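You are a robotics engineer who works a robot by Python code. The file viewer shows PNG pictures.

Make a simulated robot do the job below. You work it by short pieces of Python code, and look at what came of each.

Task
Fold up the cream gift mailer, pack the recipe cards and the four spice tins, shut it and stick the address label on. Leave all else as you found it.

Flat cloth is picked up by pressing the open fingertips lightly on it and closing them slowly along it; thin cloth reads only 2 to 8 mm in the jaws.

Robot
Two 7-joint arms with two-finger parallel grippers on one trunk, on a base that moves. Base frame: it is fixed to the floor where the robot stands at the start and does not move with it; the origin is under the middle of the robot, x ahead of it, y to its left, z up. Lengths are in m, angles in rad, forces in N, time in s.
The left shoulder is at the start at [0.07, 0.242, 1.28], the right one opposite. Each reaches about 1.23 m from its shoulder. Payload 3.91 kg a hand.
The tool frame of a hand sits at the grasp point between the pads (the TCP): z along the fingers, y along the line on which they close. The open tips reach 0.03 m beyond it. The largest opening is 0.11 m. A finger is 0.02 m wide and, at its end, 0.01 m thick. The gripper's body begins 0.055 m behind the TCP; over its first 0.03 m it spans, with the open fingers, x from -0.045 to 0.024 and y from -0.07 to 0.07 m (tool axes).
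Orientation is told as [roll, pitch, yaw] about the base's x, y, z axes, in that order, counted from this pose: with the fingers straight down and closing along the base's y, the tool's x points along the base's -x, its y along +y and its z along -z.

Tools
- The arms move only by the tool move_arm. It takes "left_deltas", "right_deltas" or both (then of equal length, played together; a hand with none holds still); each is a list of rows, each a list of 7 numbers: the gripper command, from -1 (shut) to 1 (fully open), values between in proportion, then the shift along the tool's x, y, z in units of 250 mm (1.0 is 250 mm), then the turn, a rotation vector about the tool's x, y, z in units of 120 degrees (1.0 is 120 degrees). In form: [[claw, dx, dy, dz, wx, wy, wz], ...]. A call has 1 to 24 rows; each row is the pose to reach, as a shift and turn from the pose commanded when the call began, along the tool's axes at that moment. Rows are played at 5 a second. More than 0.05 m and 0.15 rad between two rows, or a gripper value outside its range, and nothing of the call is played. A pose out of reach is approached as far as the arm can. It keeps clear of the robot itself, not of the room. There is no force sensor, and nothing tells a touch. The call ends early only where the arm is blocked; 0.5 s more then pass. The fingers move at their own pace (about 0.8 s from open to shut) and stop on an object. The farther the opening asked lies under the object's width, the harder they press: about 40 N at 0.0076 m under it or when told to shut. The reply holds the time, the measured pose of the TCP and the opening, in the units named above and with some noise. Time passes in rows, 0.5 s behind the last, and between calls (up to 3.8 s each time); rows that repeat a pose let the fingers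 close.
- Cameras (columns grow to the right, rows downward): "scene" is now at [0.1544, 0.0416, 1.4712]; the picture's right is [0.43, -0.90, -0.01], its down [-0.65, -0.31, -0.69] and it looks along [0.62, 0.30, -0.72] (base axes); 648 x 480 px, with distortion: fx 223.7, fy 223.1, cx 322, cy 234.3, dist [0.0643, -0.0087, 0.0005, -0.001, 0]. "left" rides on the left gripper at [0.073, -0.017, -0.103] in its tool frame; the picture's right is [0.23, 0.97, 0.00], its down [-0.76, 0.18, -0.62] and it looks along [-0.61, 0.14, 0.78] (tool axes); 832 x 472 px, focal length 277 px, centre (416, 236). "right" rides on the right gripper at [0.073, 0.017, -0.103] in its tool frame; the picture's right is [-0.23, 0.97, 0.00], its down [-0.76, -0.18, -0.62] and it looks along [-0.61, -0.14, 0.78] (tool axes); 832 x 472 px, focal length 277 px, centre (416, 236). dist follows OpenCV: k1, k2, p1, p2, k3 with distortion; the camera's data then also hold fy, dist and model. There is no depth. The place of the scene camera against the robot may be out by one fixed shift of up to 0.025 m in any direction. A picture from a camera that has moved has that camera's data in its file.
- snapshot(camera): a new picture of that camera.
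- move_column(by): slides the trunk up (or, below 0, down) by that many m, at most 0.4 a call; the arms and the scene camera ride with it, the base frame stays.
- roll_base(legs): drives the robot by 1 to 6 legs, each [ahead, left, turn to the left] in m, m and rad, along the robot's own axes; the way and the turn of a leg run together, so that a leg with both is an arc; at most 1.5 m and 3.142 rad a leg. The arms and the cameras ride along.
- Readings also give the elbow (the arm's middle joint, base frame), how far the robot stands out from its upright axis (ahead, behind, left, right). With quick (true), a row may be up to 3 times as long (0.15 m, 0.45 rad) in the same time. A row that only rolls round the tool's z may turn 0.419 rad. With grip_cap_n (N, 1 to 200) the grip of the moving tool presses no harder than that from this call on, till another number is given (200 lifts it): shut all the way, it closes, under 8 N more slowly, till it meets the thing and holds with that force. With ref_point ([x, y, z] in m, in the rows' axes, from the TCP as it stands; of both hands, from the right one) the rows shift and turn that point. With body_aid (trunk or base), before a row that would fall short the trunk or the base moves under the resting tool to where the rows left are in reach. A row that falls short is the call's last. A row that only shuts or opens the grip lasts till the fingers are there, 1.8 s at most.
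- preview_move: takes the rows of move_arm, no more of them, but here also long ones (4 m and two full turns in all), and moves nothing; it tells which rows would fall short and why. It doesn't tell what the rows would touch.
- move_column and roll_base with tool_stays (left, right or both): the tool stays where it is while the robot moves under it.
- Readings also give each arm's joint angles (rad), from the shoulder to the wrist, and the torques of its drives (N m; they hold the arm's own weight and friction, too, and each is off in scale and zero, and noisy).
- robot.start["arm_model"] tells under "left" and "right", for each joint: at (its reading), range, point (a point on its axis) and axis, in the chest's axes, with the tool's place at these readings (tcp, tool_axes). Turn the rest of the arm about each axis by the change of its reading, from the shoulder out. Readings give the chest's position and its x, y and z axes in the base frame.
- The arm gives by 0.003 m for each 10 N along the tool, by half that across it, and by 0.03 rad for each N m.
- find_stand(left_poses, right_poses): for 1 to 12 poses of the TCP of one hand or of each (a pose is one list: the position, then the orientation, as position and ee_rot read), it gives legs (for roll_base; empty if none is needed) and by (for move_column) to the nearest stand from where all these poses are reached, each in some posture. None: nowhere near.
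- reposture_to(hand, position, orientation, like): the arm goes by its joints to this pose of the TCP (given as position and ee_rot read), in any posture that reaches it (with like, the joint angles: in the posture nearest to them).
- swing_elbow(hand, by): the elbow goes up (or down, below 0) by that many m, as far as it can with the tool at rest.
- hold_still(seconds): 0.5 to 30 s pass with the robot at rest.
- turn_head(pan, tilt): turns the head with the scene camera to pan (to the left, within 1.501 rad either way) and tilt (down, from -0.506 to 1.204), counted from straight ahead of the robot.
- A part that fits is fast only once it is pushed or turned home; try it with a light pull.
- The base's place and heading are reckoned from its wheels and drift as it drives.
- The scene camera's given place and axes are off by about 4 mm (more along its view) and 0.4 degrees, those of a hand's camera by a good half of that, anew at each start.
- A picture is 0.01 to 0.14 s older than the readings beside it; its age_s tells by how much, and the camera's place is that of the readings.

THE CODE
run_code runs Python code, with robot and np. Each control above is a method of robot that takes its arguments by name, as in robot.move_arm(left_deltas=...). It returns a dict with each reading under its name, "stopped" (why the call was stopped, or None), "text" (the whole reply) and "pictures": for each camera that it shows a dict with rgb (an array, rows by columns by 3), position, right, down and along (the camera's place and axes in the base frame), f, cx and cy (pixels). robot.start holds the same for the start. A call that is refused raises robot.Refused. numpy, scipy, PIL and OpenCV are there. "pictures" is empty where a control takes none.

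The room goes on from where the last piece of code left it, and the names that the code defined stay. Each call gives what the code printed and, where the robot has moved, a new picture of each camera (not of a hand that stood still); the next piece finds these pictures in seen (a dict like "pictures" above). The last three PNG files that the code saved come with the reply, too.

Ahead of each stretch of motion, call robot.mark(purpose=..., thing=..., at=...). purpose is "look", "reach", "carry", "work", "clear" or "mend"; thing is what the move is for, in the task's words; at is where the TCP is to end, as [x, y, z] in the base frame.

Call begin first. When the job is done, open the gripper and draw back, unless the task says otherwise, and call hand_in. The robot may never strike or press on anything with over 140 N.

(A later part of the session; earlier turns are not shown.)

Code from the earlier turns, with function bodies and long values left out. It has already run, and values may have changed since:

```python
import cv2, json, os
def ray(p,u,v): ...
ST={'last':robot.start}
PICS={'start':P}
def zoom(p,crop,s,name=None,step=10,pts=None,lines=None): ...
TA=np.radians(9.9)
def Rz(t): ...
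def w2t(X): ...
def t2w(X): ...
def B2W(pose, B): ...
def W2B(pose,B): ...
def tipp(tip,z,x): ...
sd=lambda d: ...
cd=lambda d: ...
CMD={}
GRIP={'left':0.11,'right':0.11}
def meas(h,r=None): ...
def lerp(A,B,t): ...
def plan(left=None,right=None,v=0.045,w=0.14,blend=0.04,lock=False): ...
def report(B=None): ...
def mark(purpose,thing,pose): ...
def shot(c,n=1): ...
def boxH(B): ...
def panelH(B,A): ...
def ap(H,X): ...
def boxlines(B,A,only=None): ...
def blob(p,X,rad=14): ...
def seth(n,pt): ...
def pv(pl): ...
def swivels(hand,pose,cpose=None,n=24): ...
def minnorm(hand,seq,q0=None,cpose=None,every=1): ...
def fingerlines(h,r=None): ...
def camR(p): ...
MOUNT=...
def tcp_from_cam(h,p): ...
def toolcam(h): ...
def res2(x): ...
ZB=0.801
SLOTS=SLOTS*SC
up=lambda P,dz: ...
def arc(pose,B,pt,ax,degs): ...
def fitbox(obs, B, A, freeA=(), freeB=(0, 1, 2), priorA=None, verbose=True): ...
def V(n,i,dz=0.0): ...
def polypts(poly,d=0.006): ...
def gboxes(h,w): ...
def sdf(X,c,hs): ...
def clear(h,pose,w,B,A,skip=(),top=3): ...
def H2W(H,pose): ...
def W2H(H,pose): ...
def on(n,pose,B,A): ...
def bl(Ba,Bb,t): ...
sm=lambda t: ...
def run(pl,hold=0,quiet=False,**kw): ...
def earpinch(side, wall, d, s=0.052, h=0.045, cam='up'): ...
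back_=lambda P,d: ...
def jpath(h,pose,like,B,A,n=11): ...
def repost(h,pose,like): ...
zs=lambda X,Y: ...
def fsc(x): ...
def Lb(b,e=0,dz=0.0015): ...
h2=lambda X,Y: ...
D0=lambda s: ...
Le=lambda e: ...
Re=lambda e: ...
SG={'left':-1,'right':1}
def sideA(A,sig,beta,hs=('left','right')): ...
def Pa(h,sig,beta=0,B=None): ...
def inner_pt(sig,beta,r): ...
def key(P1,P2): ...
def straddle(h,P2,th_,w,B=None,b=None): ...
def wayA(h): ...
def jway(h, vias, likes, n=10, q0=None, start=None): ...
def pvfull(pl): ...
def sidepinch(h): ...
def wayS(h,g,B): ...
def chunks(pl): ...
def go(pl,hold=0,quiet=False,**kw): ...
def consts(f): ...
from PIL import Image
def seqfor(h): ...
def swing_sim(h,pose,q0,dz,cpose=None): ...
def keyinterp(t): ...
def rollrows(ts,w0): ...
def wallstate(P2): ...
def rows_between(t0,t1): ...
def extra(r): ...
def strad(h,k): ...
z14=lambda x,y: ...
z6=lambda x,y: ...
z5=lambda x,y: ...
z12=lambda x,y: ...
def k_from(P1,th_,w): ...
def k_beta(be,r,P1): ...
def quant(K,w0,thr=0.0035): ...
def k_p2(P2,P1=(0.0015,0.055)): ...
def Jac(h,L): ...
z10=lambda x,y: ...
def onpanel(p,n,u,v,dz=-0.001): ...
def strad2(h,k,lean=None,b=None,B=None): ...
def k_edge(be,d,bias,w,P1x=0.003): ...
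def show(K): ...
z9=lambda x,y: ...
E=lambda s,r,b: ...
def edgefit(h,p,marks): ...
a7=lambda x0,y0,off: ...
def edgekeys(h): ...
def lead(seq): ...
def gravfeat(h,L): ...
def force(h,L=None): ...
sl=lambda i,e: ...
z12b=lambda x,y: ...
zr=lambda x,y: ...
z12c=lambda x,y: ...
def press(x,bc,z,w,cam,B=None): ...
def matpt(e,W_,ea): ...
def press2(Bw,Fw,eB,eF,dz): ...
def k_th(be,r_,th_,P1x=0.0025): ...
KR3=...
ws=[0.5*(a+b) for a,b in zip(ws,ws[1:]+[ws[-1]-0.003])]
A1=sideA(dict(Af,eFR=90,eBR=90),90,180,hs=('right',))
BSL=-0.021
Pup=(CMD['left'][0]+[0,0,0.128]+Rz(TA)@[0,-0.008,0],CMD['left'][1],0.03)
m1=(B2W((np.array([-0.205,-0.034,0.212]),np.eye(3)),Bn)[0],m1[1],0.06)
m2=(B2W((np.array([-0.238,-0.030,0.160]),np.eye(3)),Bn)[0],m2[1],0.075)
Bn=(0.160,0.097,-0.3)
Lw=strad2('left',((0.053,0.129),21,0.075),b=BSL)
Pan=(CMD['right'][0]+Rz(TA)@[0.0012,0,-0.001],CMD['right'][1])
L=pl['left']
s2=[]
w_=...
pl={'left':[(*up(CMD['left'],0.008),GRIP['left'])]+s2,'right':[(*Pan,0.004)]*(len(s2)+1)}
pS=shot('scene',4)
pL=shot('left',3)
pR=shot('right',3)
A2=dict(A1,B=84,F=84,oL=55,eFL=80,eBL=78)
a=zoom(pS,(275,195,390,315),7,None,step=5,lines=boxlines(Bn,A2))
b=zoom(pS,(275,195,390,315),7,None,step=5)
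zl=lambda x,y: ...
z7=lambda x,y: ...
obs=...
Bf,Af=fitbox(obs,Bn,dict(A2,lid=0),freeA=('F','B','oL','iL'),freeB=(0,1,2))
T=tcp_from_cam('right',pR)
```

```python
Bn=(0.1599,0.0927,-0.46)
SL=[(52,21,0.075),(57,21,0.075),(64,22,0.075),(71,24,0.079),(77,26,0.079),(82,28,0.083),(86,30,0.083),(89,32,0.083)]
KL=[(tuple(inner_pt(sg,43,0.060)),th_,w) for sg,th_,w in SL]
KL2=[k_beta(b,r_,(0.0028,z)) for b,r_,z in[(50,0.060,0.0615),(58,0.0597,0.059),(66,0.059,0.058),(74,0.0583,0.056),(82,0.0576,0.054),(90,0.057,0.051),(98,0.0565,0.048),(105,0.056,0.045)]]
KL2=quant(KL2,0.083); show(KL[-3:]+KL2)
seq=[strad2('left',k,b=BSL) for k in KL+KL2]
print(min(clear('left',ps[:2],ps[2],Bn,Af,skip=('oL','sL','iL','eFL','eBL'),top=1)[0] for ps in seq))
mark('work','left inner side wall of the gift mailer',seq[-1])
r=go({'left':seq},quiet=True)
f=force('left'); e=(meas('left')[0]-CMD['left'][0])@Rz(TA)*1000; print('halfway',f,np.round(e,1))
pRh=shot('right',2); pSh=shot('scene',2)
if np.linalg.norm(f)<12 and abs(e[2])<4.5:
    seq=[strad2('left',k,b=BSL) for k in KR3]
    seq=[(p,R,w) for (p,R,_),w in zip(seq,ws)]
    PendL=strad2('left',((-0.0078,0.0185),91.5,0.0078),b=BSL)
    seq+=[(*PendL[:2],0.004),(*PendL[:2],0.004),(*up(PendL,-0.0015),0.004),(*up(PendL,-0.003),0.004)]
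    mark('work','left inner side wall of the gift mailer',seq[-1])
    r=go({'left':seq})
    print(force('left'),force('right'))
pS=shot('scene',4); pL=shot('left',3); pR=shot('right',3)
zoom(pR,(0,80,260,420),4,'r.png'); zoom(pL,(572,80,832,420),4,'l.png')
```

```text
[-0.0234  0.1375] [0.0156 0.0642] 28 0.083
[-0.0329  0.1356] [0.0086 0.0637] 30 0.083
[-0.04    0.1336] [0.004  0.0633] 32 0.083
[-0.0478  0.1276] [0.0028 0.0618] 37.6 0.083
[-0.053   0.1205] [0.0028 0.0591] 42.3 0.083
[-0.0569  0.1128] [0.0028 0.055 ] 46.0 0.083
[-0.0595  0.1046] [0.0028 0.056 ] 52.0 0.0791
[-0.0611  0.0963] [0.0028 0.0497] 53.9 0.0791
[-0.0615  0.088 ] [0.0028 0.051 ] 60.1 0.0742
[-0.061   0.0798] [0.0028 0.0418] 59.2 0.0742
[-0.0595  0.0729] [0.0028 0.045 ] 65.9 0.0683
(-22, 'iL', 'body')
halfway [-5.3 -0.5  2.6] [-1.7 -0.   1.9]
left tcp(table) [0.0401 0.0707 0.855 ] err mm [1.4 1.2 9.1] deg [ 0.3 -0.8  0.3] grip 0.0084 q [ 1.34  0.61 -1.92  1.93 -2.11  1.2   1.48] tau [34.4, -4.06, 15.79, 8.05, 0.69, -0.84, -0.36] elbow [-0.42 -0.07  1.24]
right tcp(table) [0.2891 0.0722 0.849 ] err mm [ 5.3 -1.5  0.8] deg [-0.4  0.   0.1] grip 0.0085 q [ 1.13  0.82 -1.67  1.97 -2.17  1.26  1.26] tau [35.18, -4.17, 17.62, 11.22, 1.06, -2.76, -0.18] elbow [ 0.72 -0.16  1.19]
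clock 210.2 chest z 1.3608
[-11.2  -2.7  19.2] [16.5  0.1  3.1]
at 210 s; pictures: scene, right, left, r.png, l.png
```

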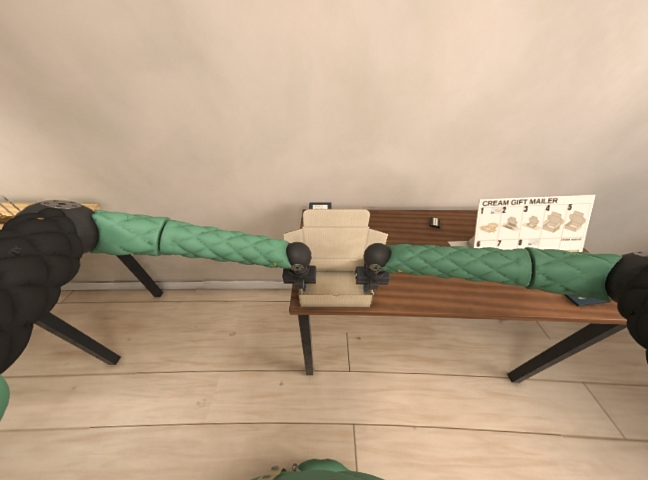

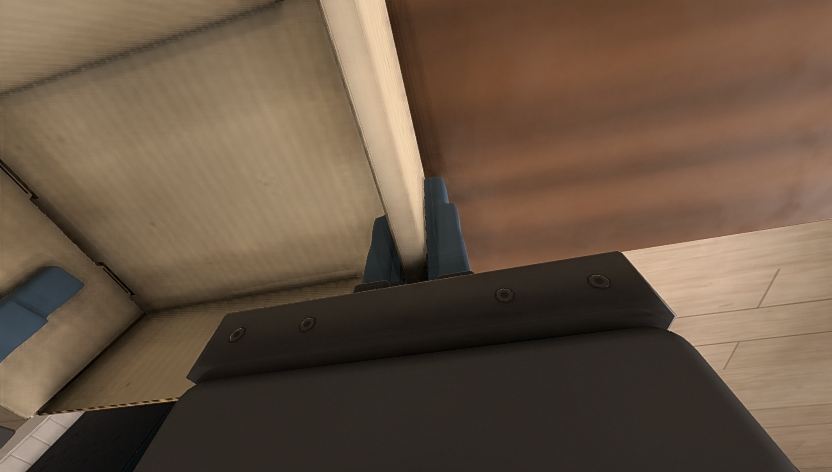

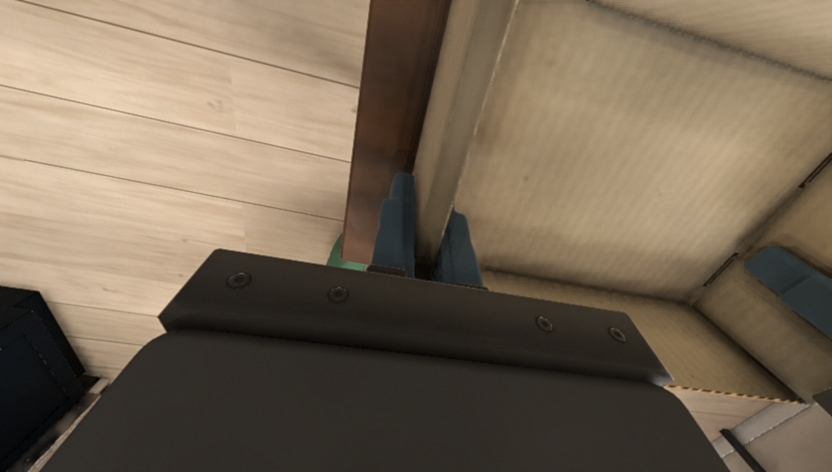

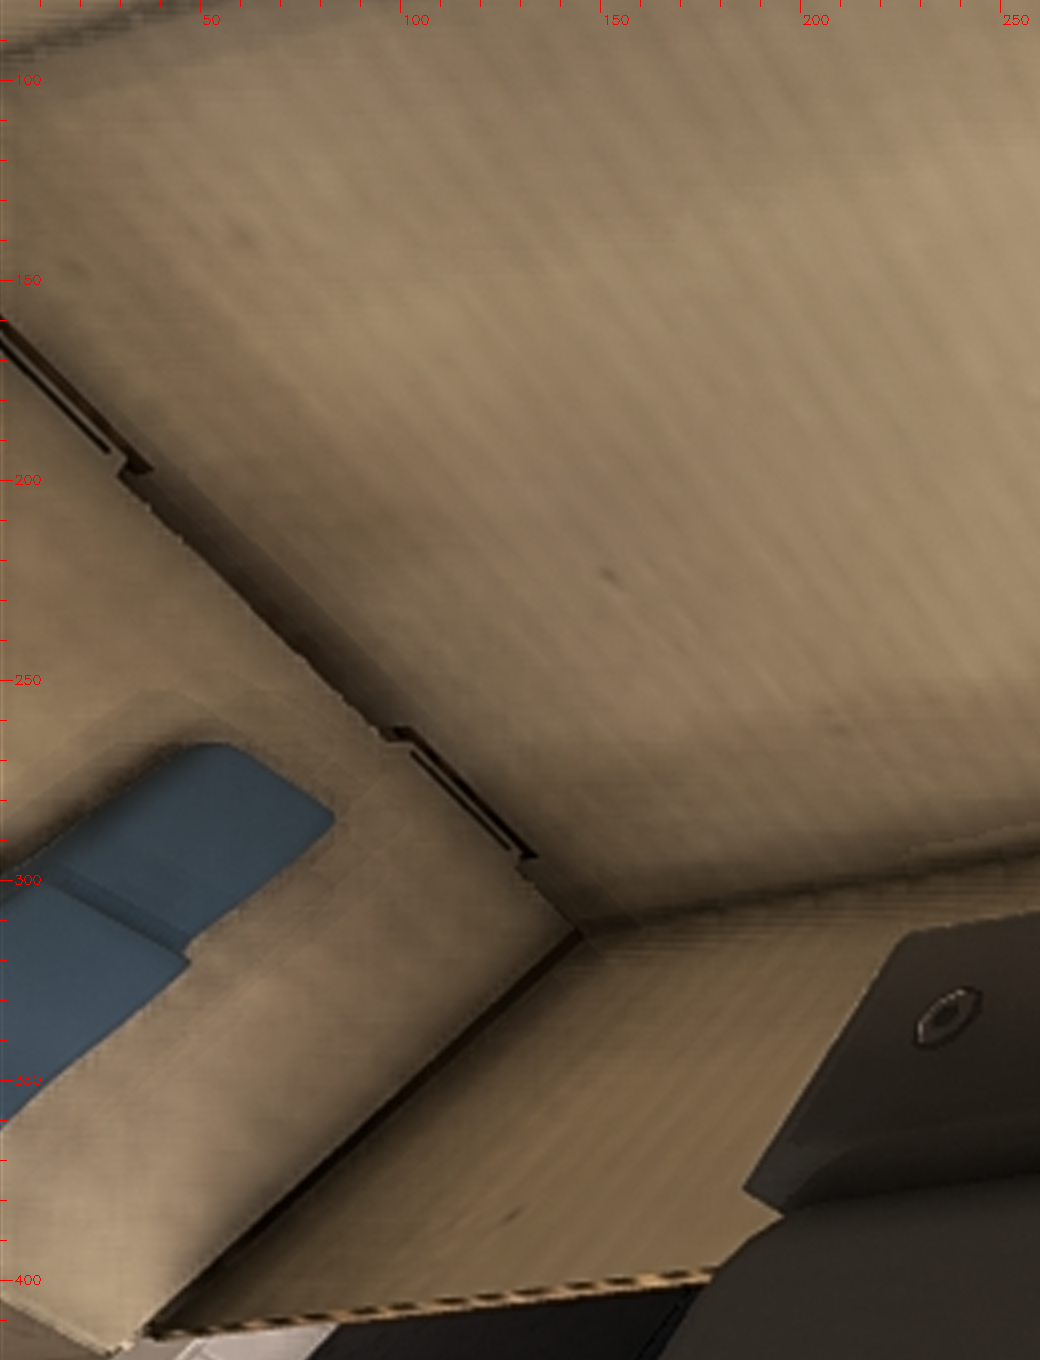

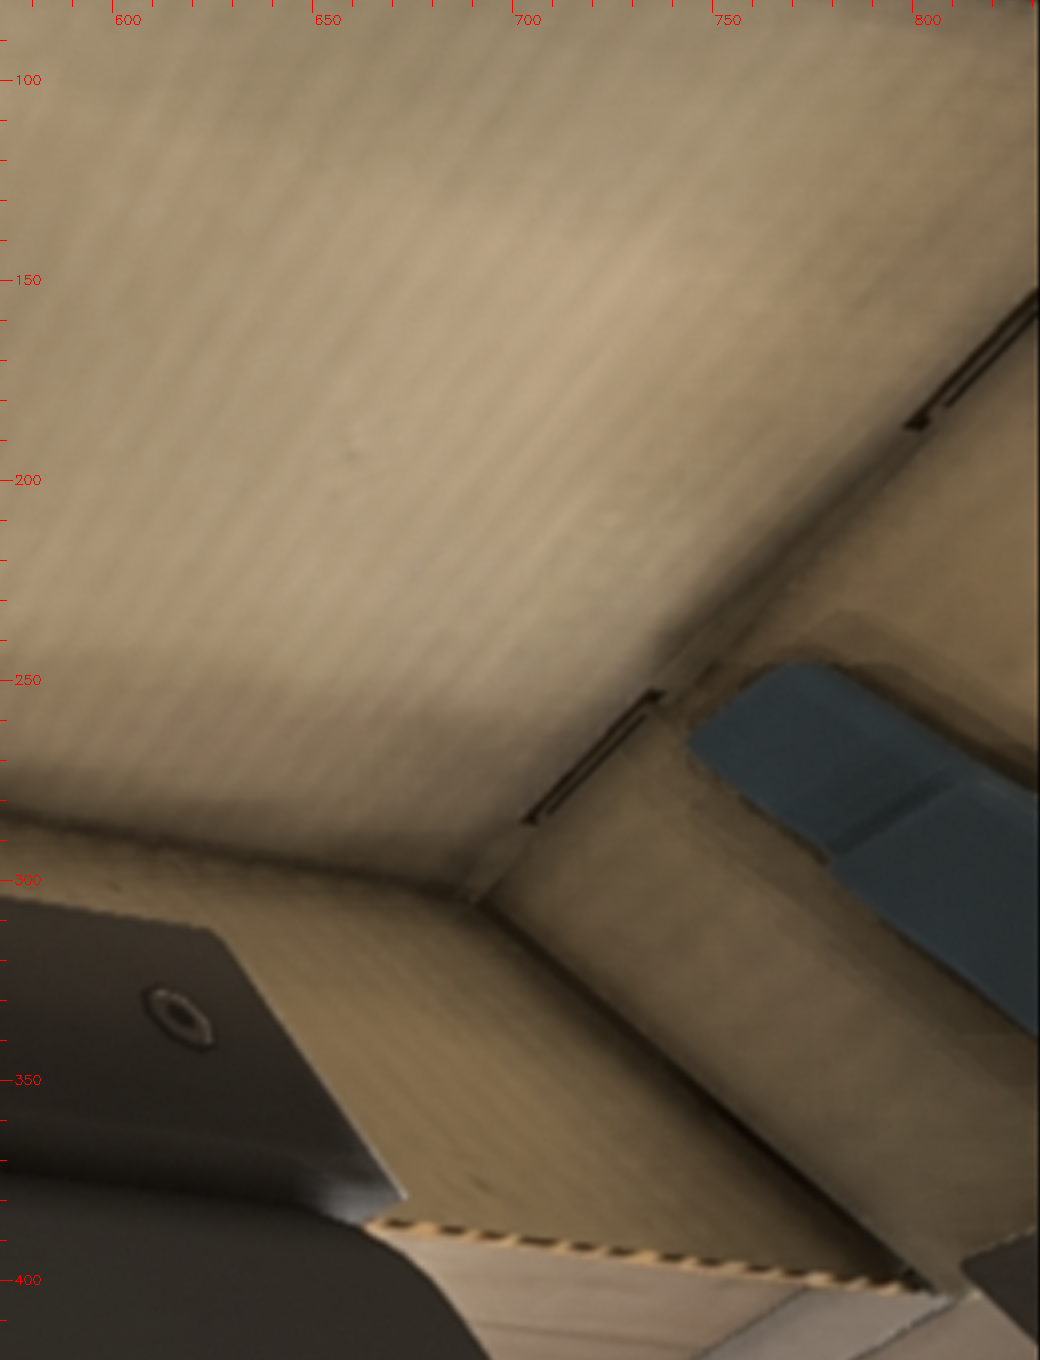

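```python
pS=shot('scene',4); pL=shot('left',4); pR=shot('right',4)
Image.fromarray(cv2.resize(pS['rgb'],None,fx=2,fy=2,interpolation=cv2.INTER_CUBIC)).save('s.png')
Image.fromarray(cv2.resize(pL['rgb'],None,fx=1.6,fy=1.6,interpolation=cv2.INTER_CUBIC)).save('l.png')
Image.fromarray(cv2.resize(pR['rgb'],None,fx=1.6,fy=1.6,interpolation=cv2.INTER_CUBIC)).save('r.png')
report()
```

```text
left tcp(table) [0.0401 0.0707 0.855 ] err mm [1.4 1.2 9.1] deg [ 0.3 -0.8  0.3] grip 0.0084 q [ 1.34  0.61 -1.92  1.93 -2.11  1.2   1.48] tau [34.4, -4.06, 15.79, 8.05, 0.69, -0.84, -0.36] elbow [-0.42 -0.07  1.24]
right tcp(table) [0.2891 0.0722 0.849 ] err mm [ 5.3 -1.5  0.8] deg [-0.4  0.   0.1] grip 0.0085 q [ 1.13  0.82 -1.67  1.97 -2.17  1.26  1.26] tau [35.18, -4.17, 17.62, 11.22, 1.06, -2.76, -0.18] elbow [ 0.72 -0.16  1.19]
clock 210.2 chest z 1.3608
at 210 s; pictures: s.png, l.png, r.png
```

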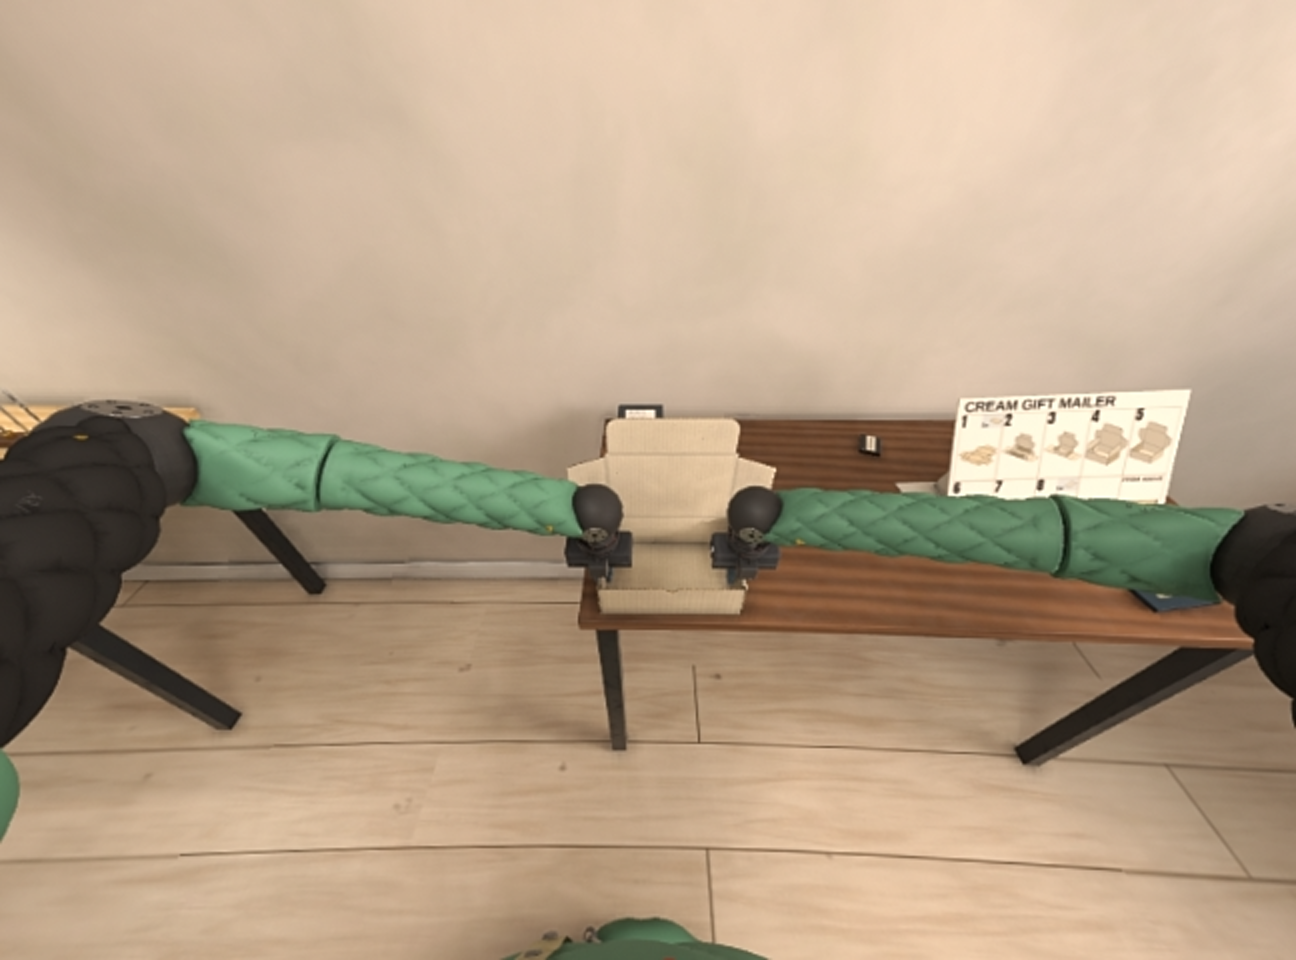

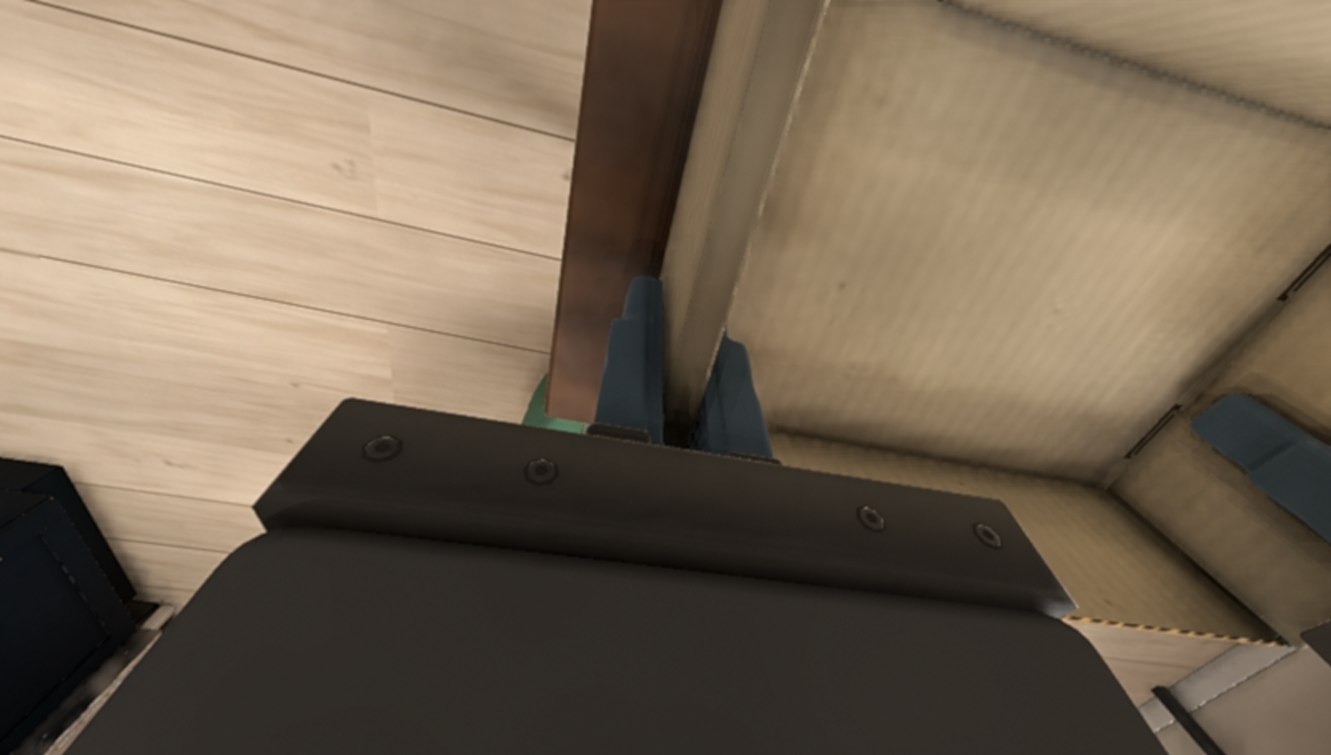

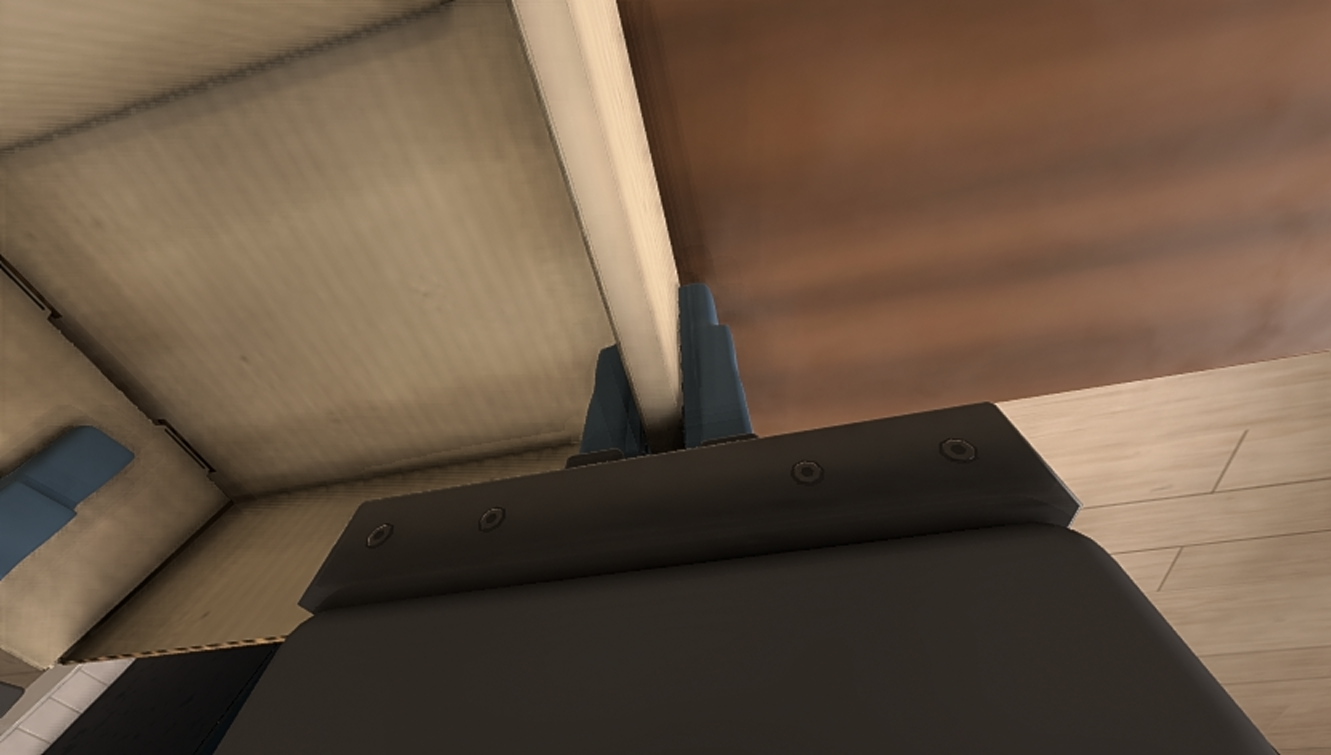

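```python
pL=shot('left',12); pR=shot('right',12)
PICS['baseL']=pL; PICS['baseR']=pR
def gam(im,g=0.6): return (255*(im/255.)**g).astype(np.uint8)
Image.fromarray(gam(zoom(pL,(680,130,832,320),6))).save('l.png')
Image.fromarray(gam(zoom(pR,(0,130,160,320),6))).save('r.png')
print(force('left'),force('right'))
for h,p in(('left',pL),('right',pR)):
    t=tcp_from_cam(h,p); print(h,w2t(t[0]),w2t(CMD[h][0]),np.round(Rz(TA).T@t[1],3), GRIP[h])
print(ST['last']['text'])
```

```text
[-11.2  -2.7  19.2] [16.5  0.1  3.1]
left [0.0369 0.0683 0.8559] [0.0387 0.0695 0.8459] [[ 0.002  1.    -0.006]
 [ 0.99  -0.001  0.141]
 [ 0.141 -0.006 -0.99 ]] 0.004
right [0.2887 0.0752 0.85  ] [0.2838 0.0737 0.8482] [[ 0.002  1.     0.003]
 [ 0.991 -0.002  0.132]
 [ 0.132  0.003 -0.991]] 0.004
clock: 210.2
left_position: [0.6533, 0.0062, 0.855]
left_ee_rot: [-0.012, 0.145, -1.403]
left_grip_width: 0.0084
left_joint angles: [1.335, 0.607, -1.918, 1.934, -2.108, 1.196, 1.482]
left_joint torques: [34.4, -4.06, 15.79, 8.05, 0.69, -0.84, -0.36]
left_elbow: [0.228, -0.2064, 1.2423]
right_position: [0.8983, 0.0505, 0.849]
right_ee_rot: [0.0, 0.132, -1.402]
right_grip_width: 0.0085
right_joint angles: [1.126, 0.824, -1.672, 1.969, -2.168, 1.265, 1.265]
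right_joint torques: [35.18, -4.17, 17.62, 11.22, 1.06, -2.76, -0.18]
right_elbow: [1.3651, -0.1017, 1.1881]
left joints allow a turn about the tool's z of: [4.712, -2.269]
trunk travel left (down, up): [-0.806, 0.134]
robot x, y, heading: [0.8361, -0.6241, 1.744]
stands out: [0.738, 0.27, 0.61, 0.698]
chest position: [0.8362, -0.614, 1.3608]
chest axes: [[-0.1748, 0.9846, -0.0081], [-0.9846, -0.1748, 0.0013], [-0.0001, 0.0082, 1.0]]
head pan, tilt: [0.0, 0.721]
at 210 s; pictures: l.png, r.png
```

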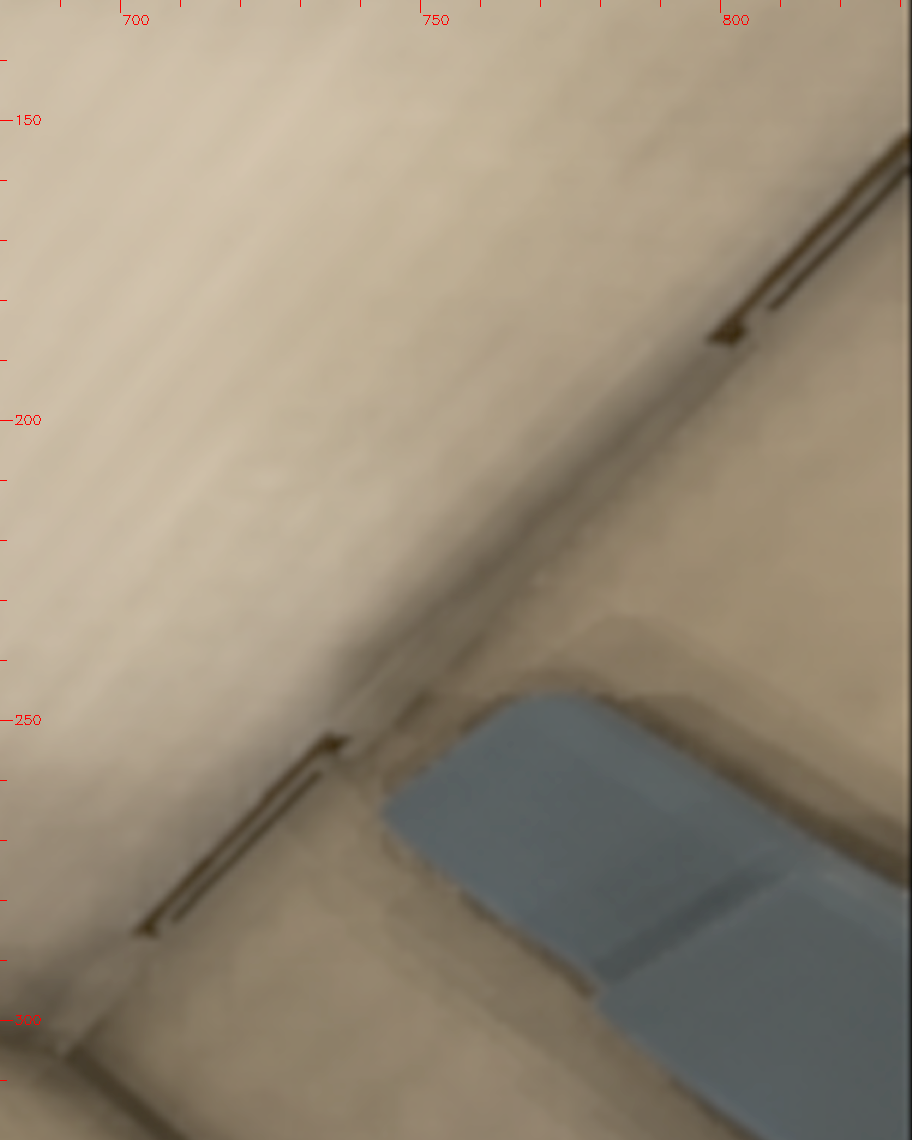

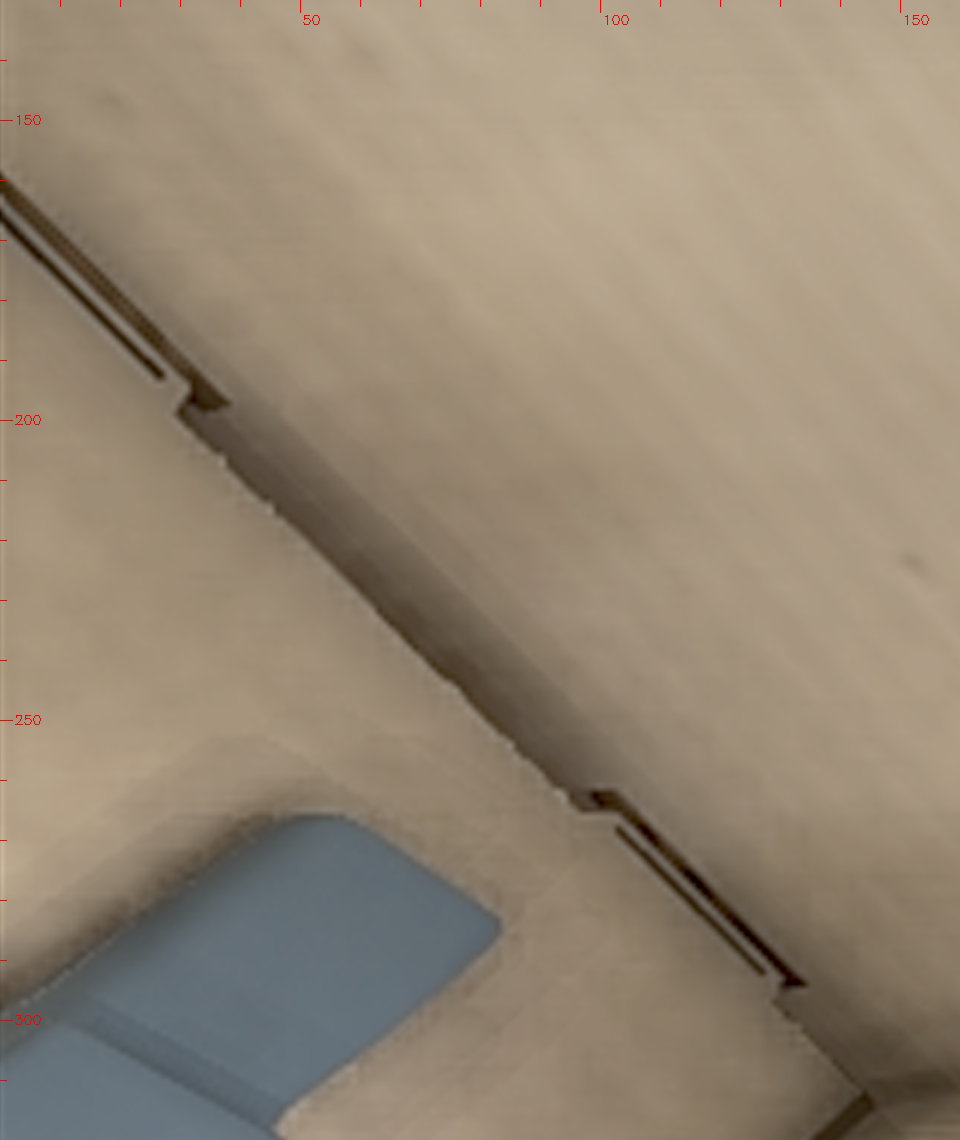

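```python
wp={}
for h,p in(('left',pL),('right',pR)):
    m=meas(h); t=tcp_from_cam(h,p); c=w2t((m[0]+t[0])/2); c[2]=0.853
    wp[h]=(t2w(c),CMD[h][1],0.024)
mark('work','inner walls of the mailer',wp['left'])
r=go({h:[(wp[h][0],wp[h][1],0.024)] for h in wp})
print(r['text'][:200])
pL=shot('left',12); pR=shot('right',12)
Image.fromarray(np.hstack([gam(zoom(pL,(680,130,832,320),5)),gam(zoom(pR,(0,130,160,320),5))])).save('z.png')
print(force('left'),force('right'))
```

```text
left tcp(table) [0.0393 0.0693 0.8547] err mm [ 0.8 -0.2  1.7] deg [0.2 0.1 0.3] grip 0.0237 q [ 1.34  0.6  -1.92  1.94 -2.11  1.22  1.49] tau [43.44, 3.94, 22.57, 8.96, 0.4, 0.49, -0.37] elbow [-0.41 -0.07  1.24]
right tcp(table) [0.2894 0.0713 0.8521] err mm [ 0.6 -2.4 -0.9] deg [-0.2  0.1  0.1] grip 0.0238 q [ 1.13  0.83 -1.67  1.98 -2.17  1.27  1.27] tau [36.91, 9.05, 16.16, 6.42, -0.02, 0.16, -0.44] elbow [ 0.73 -0.16  1.19]
clock 211.3 chest z 1.3605
clock: 211.3
left_position: [0.6527, 0.0047, 0.8547]
left_ee_rot: [-0.028, 0.143, -1.405]
left_grip_width: 0.0237
left_joint angles: [1.335, 0.6, -1.92, 1.936, -2.112, 1.215, 1.491]
left_joint torques
[ 0.4 -1.6  0.1] [-1.5  1.  -0.4]
at 211 s; pictures: scene, right, left, z.png
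```

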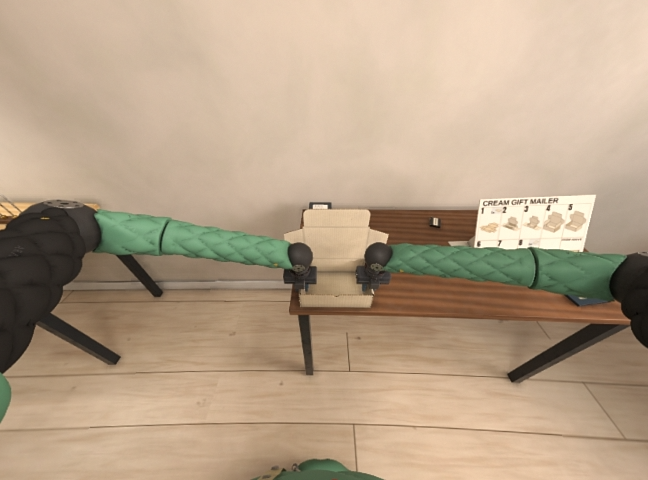

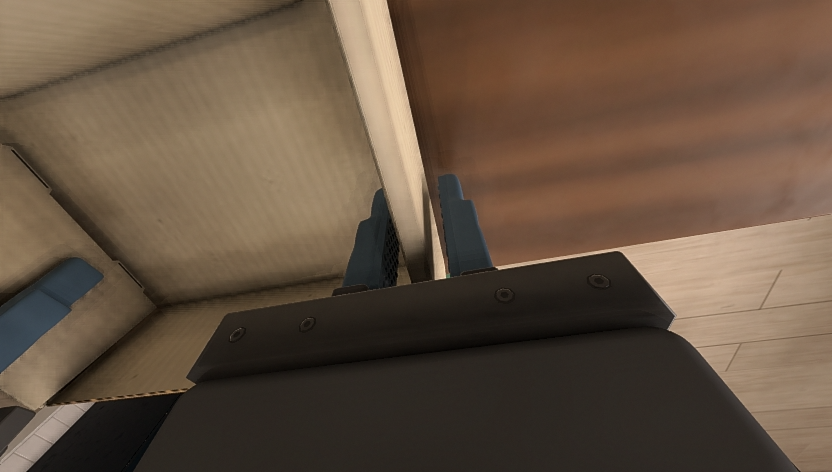

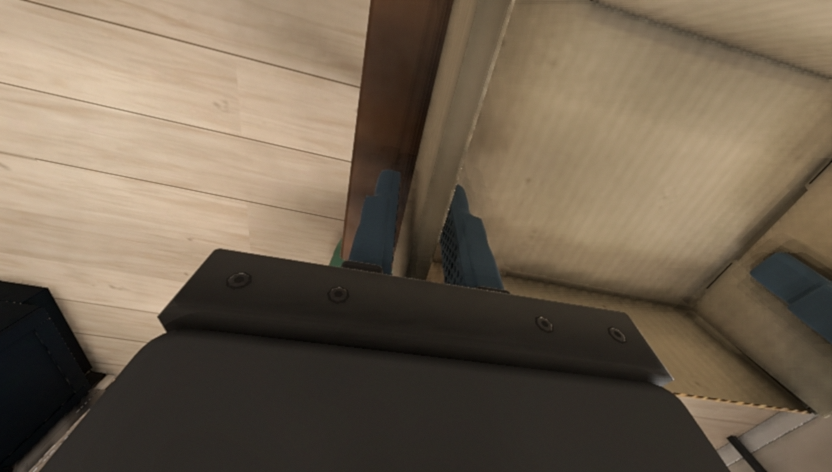

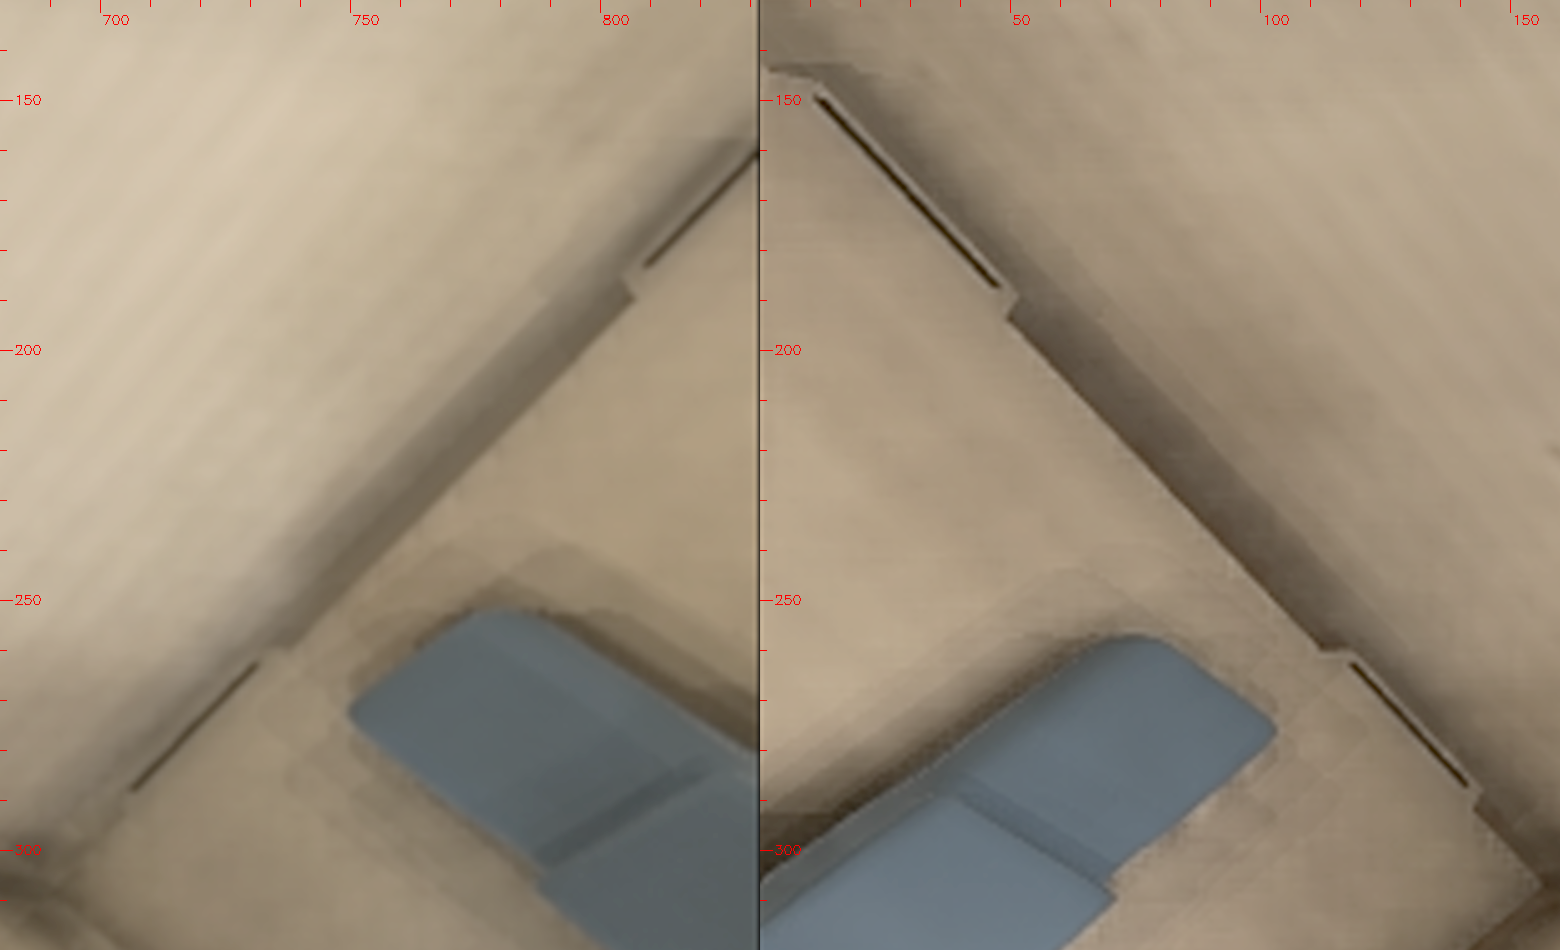

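```python
print(MOUNT)
for h,p,pts in(('left',pL,[(218,249),(420,280),(625,312),(160,318),(670,380)]),('right',pR,[(226,313),(420,283),(622,252),(187,378),(675,318)])):
    t=tcp_from_cam(h,p)
    for uv in pts:
        o=(np.array(p['position'])-t[0])@t[1]; d=ray(p,*uv); d=(d[1] if isinstance(d,tuple) else d)@t[1]
        print(h,uv,[np.round(o+d*(x-o[0])/d[0],4).tolist() for x in(0.024,0.02)])
print([k for k in PICS])
```

```text
{'right': (array([ 0.0732,  0.017 , -0.103 ]), array([[-0.2269, -0.762 , -0.6065],
       [ 0.9739, -0.1776, -0.1413],
       [-0.0001, -0.6227,  0.7824]])), 'left': (array([ 0.0732, -0.017 , -0.103 ]), array([[ 0.2269, -0.762 , -0.6065],
       [ 0.9739,  0.1776,  0.1413],
       [ 0.0001, -0.6227,  0.7824]]))}
left (218, 249) [[0.024, -0.0504, -0.0569], [0.02, -0.0531, -0.0532]]
left (420, 280) [[0.024, -0.0045, -0.0566], [0.02, -0.0035, -0.0528]]
left (625, 312) [[0.024, 0.0536, -0.0563], [0.02, 0.0593, -0.0525]]
left (160, 318) [[0.024, -0.0503, -0.0747], [0.02, -0.053, -0.0724]]
left (670, 380) [[0.024, 0.0527, -0.0746], [0.02, 0.0584, -0.0723]]
right (226, 313) [[0.024, -0.0467, -0.0577], [0.02, -0.0519, -0.0541]]
right (420, 283) [[0.024, 0.0065, -0.0579], [0.02, 0.0057, -0.0543]]
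right (622, 252) [[0.024, 0.0514, -0.0582], [0.02, 0.0542, -0.0545]]
right (187, 378) [[0.024, -0.046, -0.0748], [0.02, -0.0511, -0.0725]]
right (675, 318) [[0.024, 0.0508, -0.0748], [0.02, 0.0535, -0.0725]]
['start', 'mid', 'front', 's2', 'pre', 'baseL', 'baseR']
at 211 s; pictures: none, as the robot has not moved
```

```python
def T2W(pose): return (t2w(pose[0]),Rz(TA)@pose[1])
def W2T(pose): return (w2t(pose[0]),Rz(TA).T@pose[1])
UW={'left':0.0385,'right':0.2888}; VB=0.0927; FLZ=ZB+0.00115
def palm(h,lean,b,hz,roll=0):
    # hz: height of the lowest fingertip corner over the box floor
    z=np.array([SG[h]*sd(roll),sd(lean),-cd(lean)])
    return T2W(tipp([UW[h],VB+b,FLZ+hz+0.0095*sd(lean)],z,[0,1,0]))
Bq=(0.1637,0.0927,-0.46); Aq=sideA(dict(Af,F=89,B=88,lid=0,eFL=90,eBL=90,eFR=90,eBR=90),90,180)
for hz in(0.032,0.02,0.012,0.006): print(hz,clear('right',palm('right',28,0.03,hz),0.009,Bq,Aq,skip=('oR','iR','sR','eFR','eBR'),top=7))
pl=plan(right=[(*palm('right',28,0.03,0.030),0.024)])
pl['left']=[(*CMD['left'],0.0)]*len(pl['right'])
print(len(pl['right']),pvfull(pl))
```

```text
0.032 [(19, 'dR', 'cam'), (20, 'lid', 'cam'), (21, 'iR', 'block'), (21, 'oR', 'block'), (21, 'sR', 'block'), (27, 'eFR', 'block'), (32, 'base', 'tip-')]
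0.02 [(9, 'iR', 'block'), (9, 'oR', 'block'), (9, 'sR', 'block'), (15, 'eFR', 'block'), (19, 'dR', 'cam'), (20, 'base', 'tip-'), (20, 'lid', 'cam')]
0.012 [(1, 'oR', 'block'), (2, 'iR', 'block'), (2, 'sR', 'block'), (7, 'eFR', 'block'), (12, 'base', 'tip-'), (14, 'table', 'tip+'), (18, 'dR', 'cam')]
0.006 [(-4, 'iR', 'block'), (-4, 'sR', 'block'), (-3, 'oR', 'body'), (1, 'eFR', 'block'), (6, 'base', 'tip-'), (8, 'table', 'tip+'), (18, 'dR', 'cam')]
4 every row is in reach
at 211 s; pictures: scene
```

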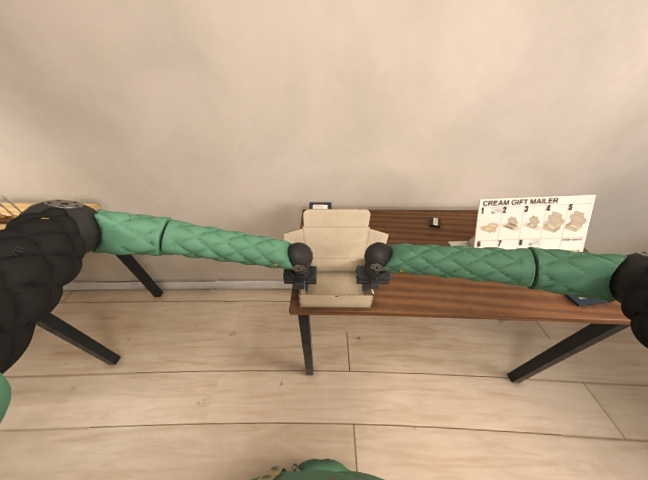

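```python
PR=palm('right',33,0.04,0.034)
mark('work','right inner wall of the mailer',PR)
pl=plan(right=[(*PR,0.024)])
pl['right']=[(*CMD['right'],0.024)]+pl['right'][:-1]+[(*PR,0.0)]*3
pl['left']=[(*CMD['left'],0.0)]*len(pl['right'])
r=go(pl,grip_cap_n=10)
pL=shot('left',12); pR=shot('right',4)
Image.fromarray(gam(zoom(pL,(640,60,832,340),4))).save('z.png')
print(force('left'),force('right'))
```

```text
left tcp(table) [0.0395 0.072  0.8541] err mm [1.  2.5 1.1] deg [ 0.2 -0.4  0.2] grip 0.0095 q [ 1.34  0.6  -1.92  1.94 -2.11  1.21  1.48] tau [42.97, 6.41, 19.26, 9.25, 0.86, 1.15, -0.5] elbow [-0.41 -0.06  1.24]
right tcp(table) [0.2881 0.1124 0.8658] err mm [-0.7 -4.  -0.7] deg [-0.3  0.6  0.3] grip 0.0115 q [ 1.08  0.85 -1.67  2.03 -2.68  1.18  1.46] tau [36.46, 13.23, 16.6, 4.18, -0.71, 1.19, -0.42] elbow [ 0.74 -0.17  1.18]
clock 214.6 chest z 1.3593
[5.1 1.1 0.6] [-5.5 -1.5 -0.7]
at 216 s; pictures: scene, right, left, z.png
```

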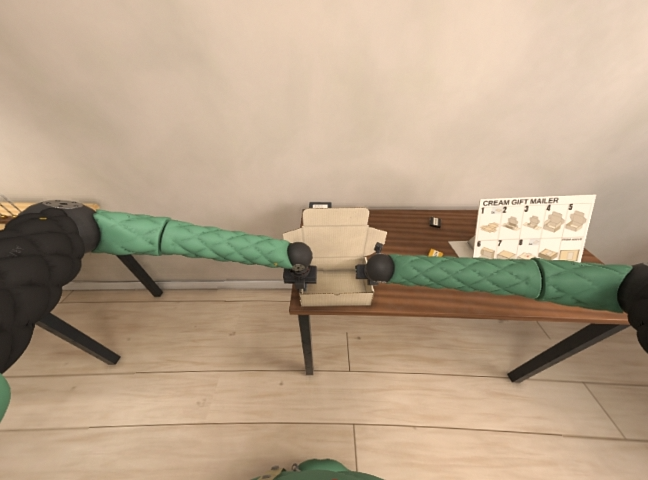

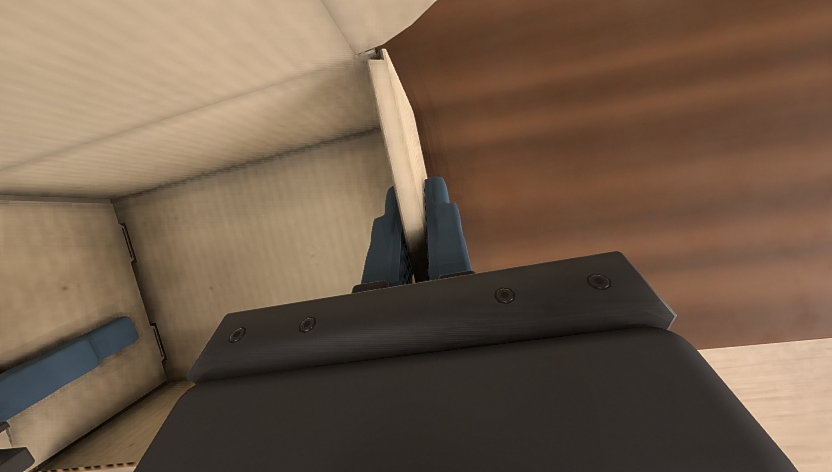

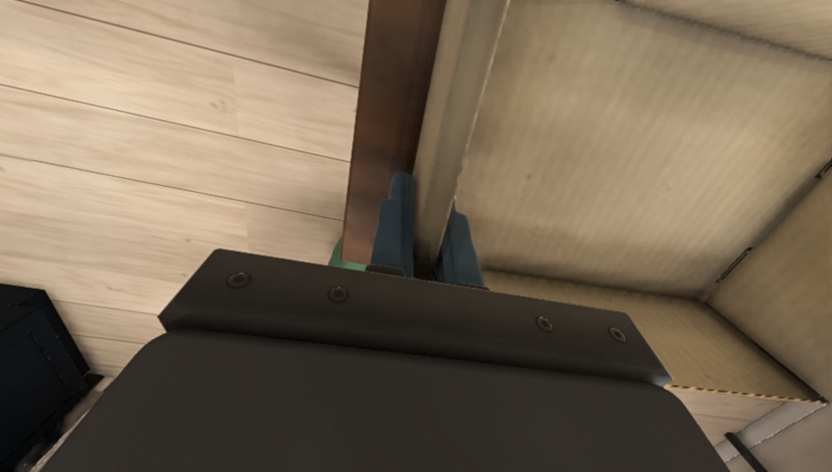

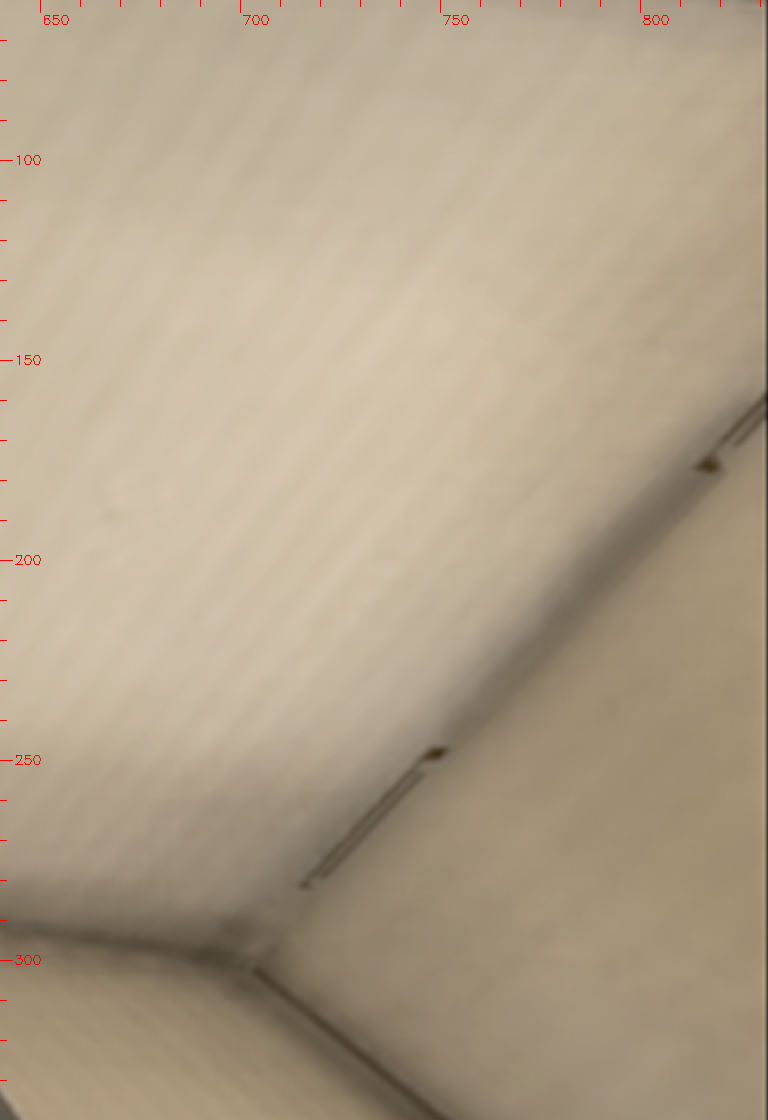

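```python
pR=shot('right',12); PICS['r1']=pR; PICS['l1']=pL
Image.fromarray(gam(zoom(pR,(340,20,440,130),9))).save('a.png')
Image.fromarray(gam(zoom(pR,(90,190,200,390),5))).save('b.png')
```

```text
at 216 s; pictures: a.png, b.png
```

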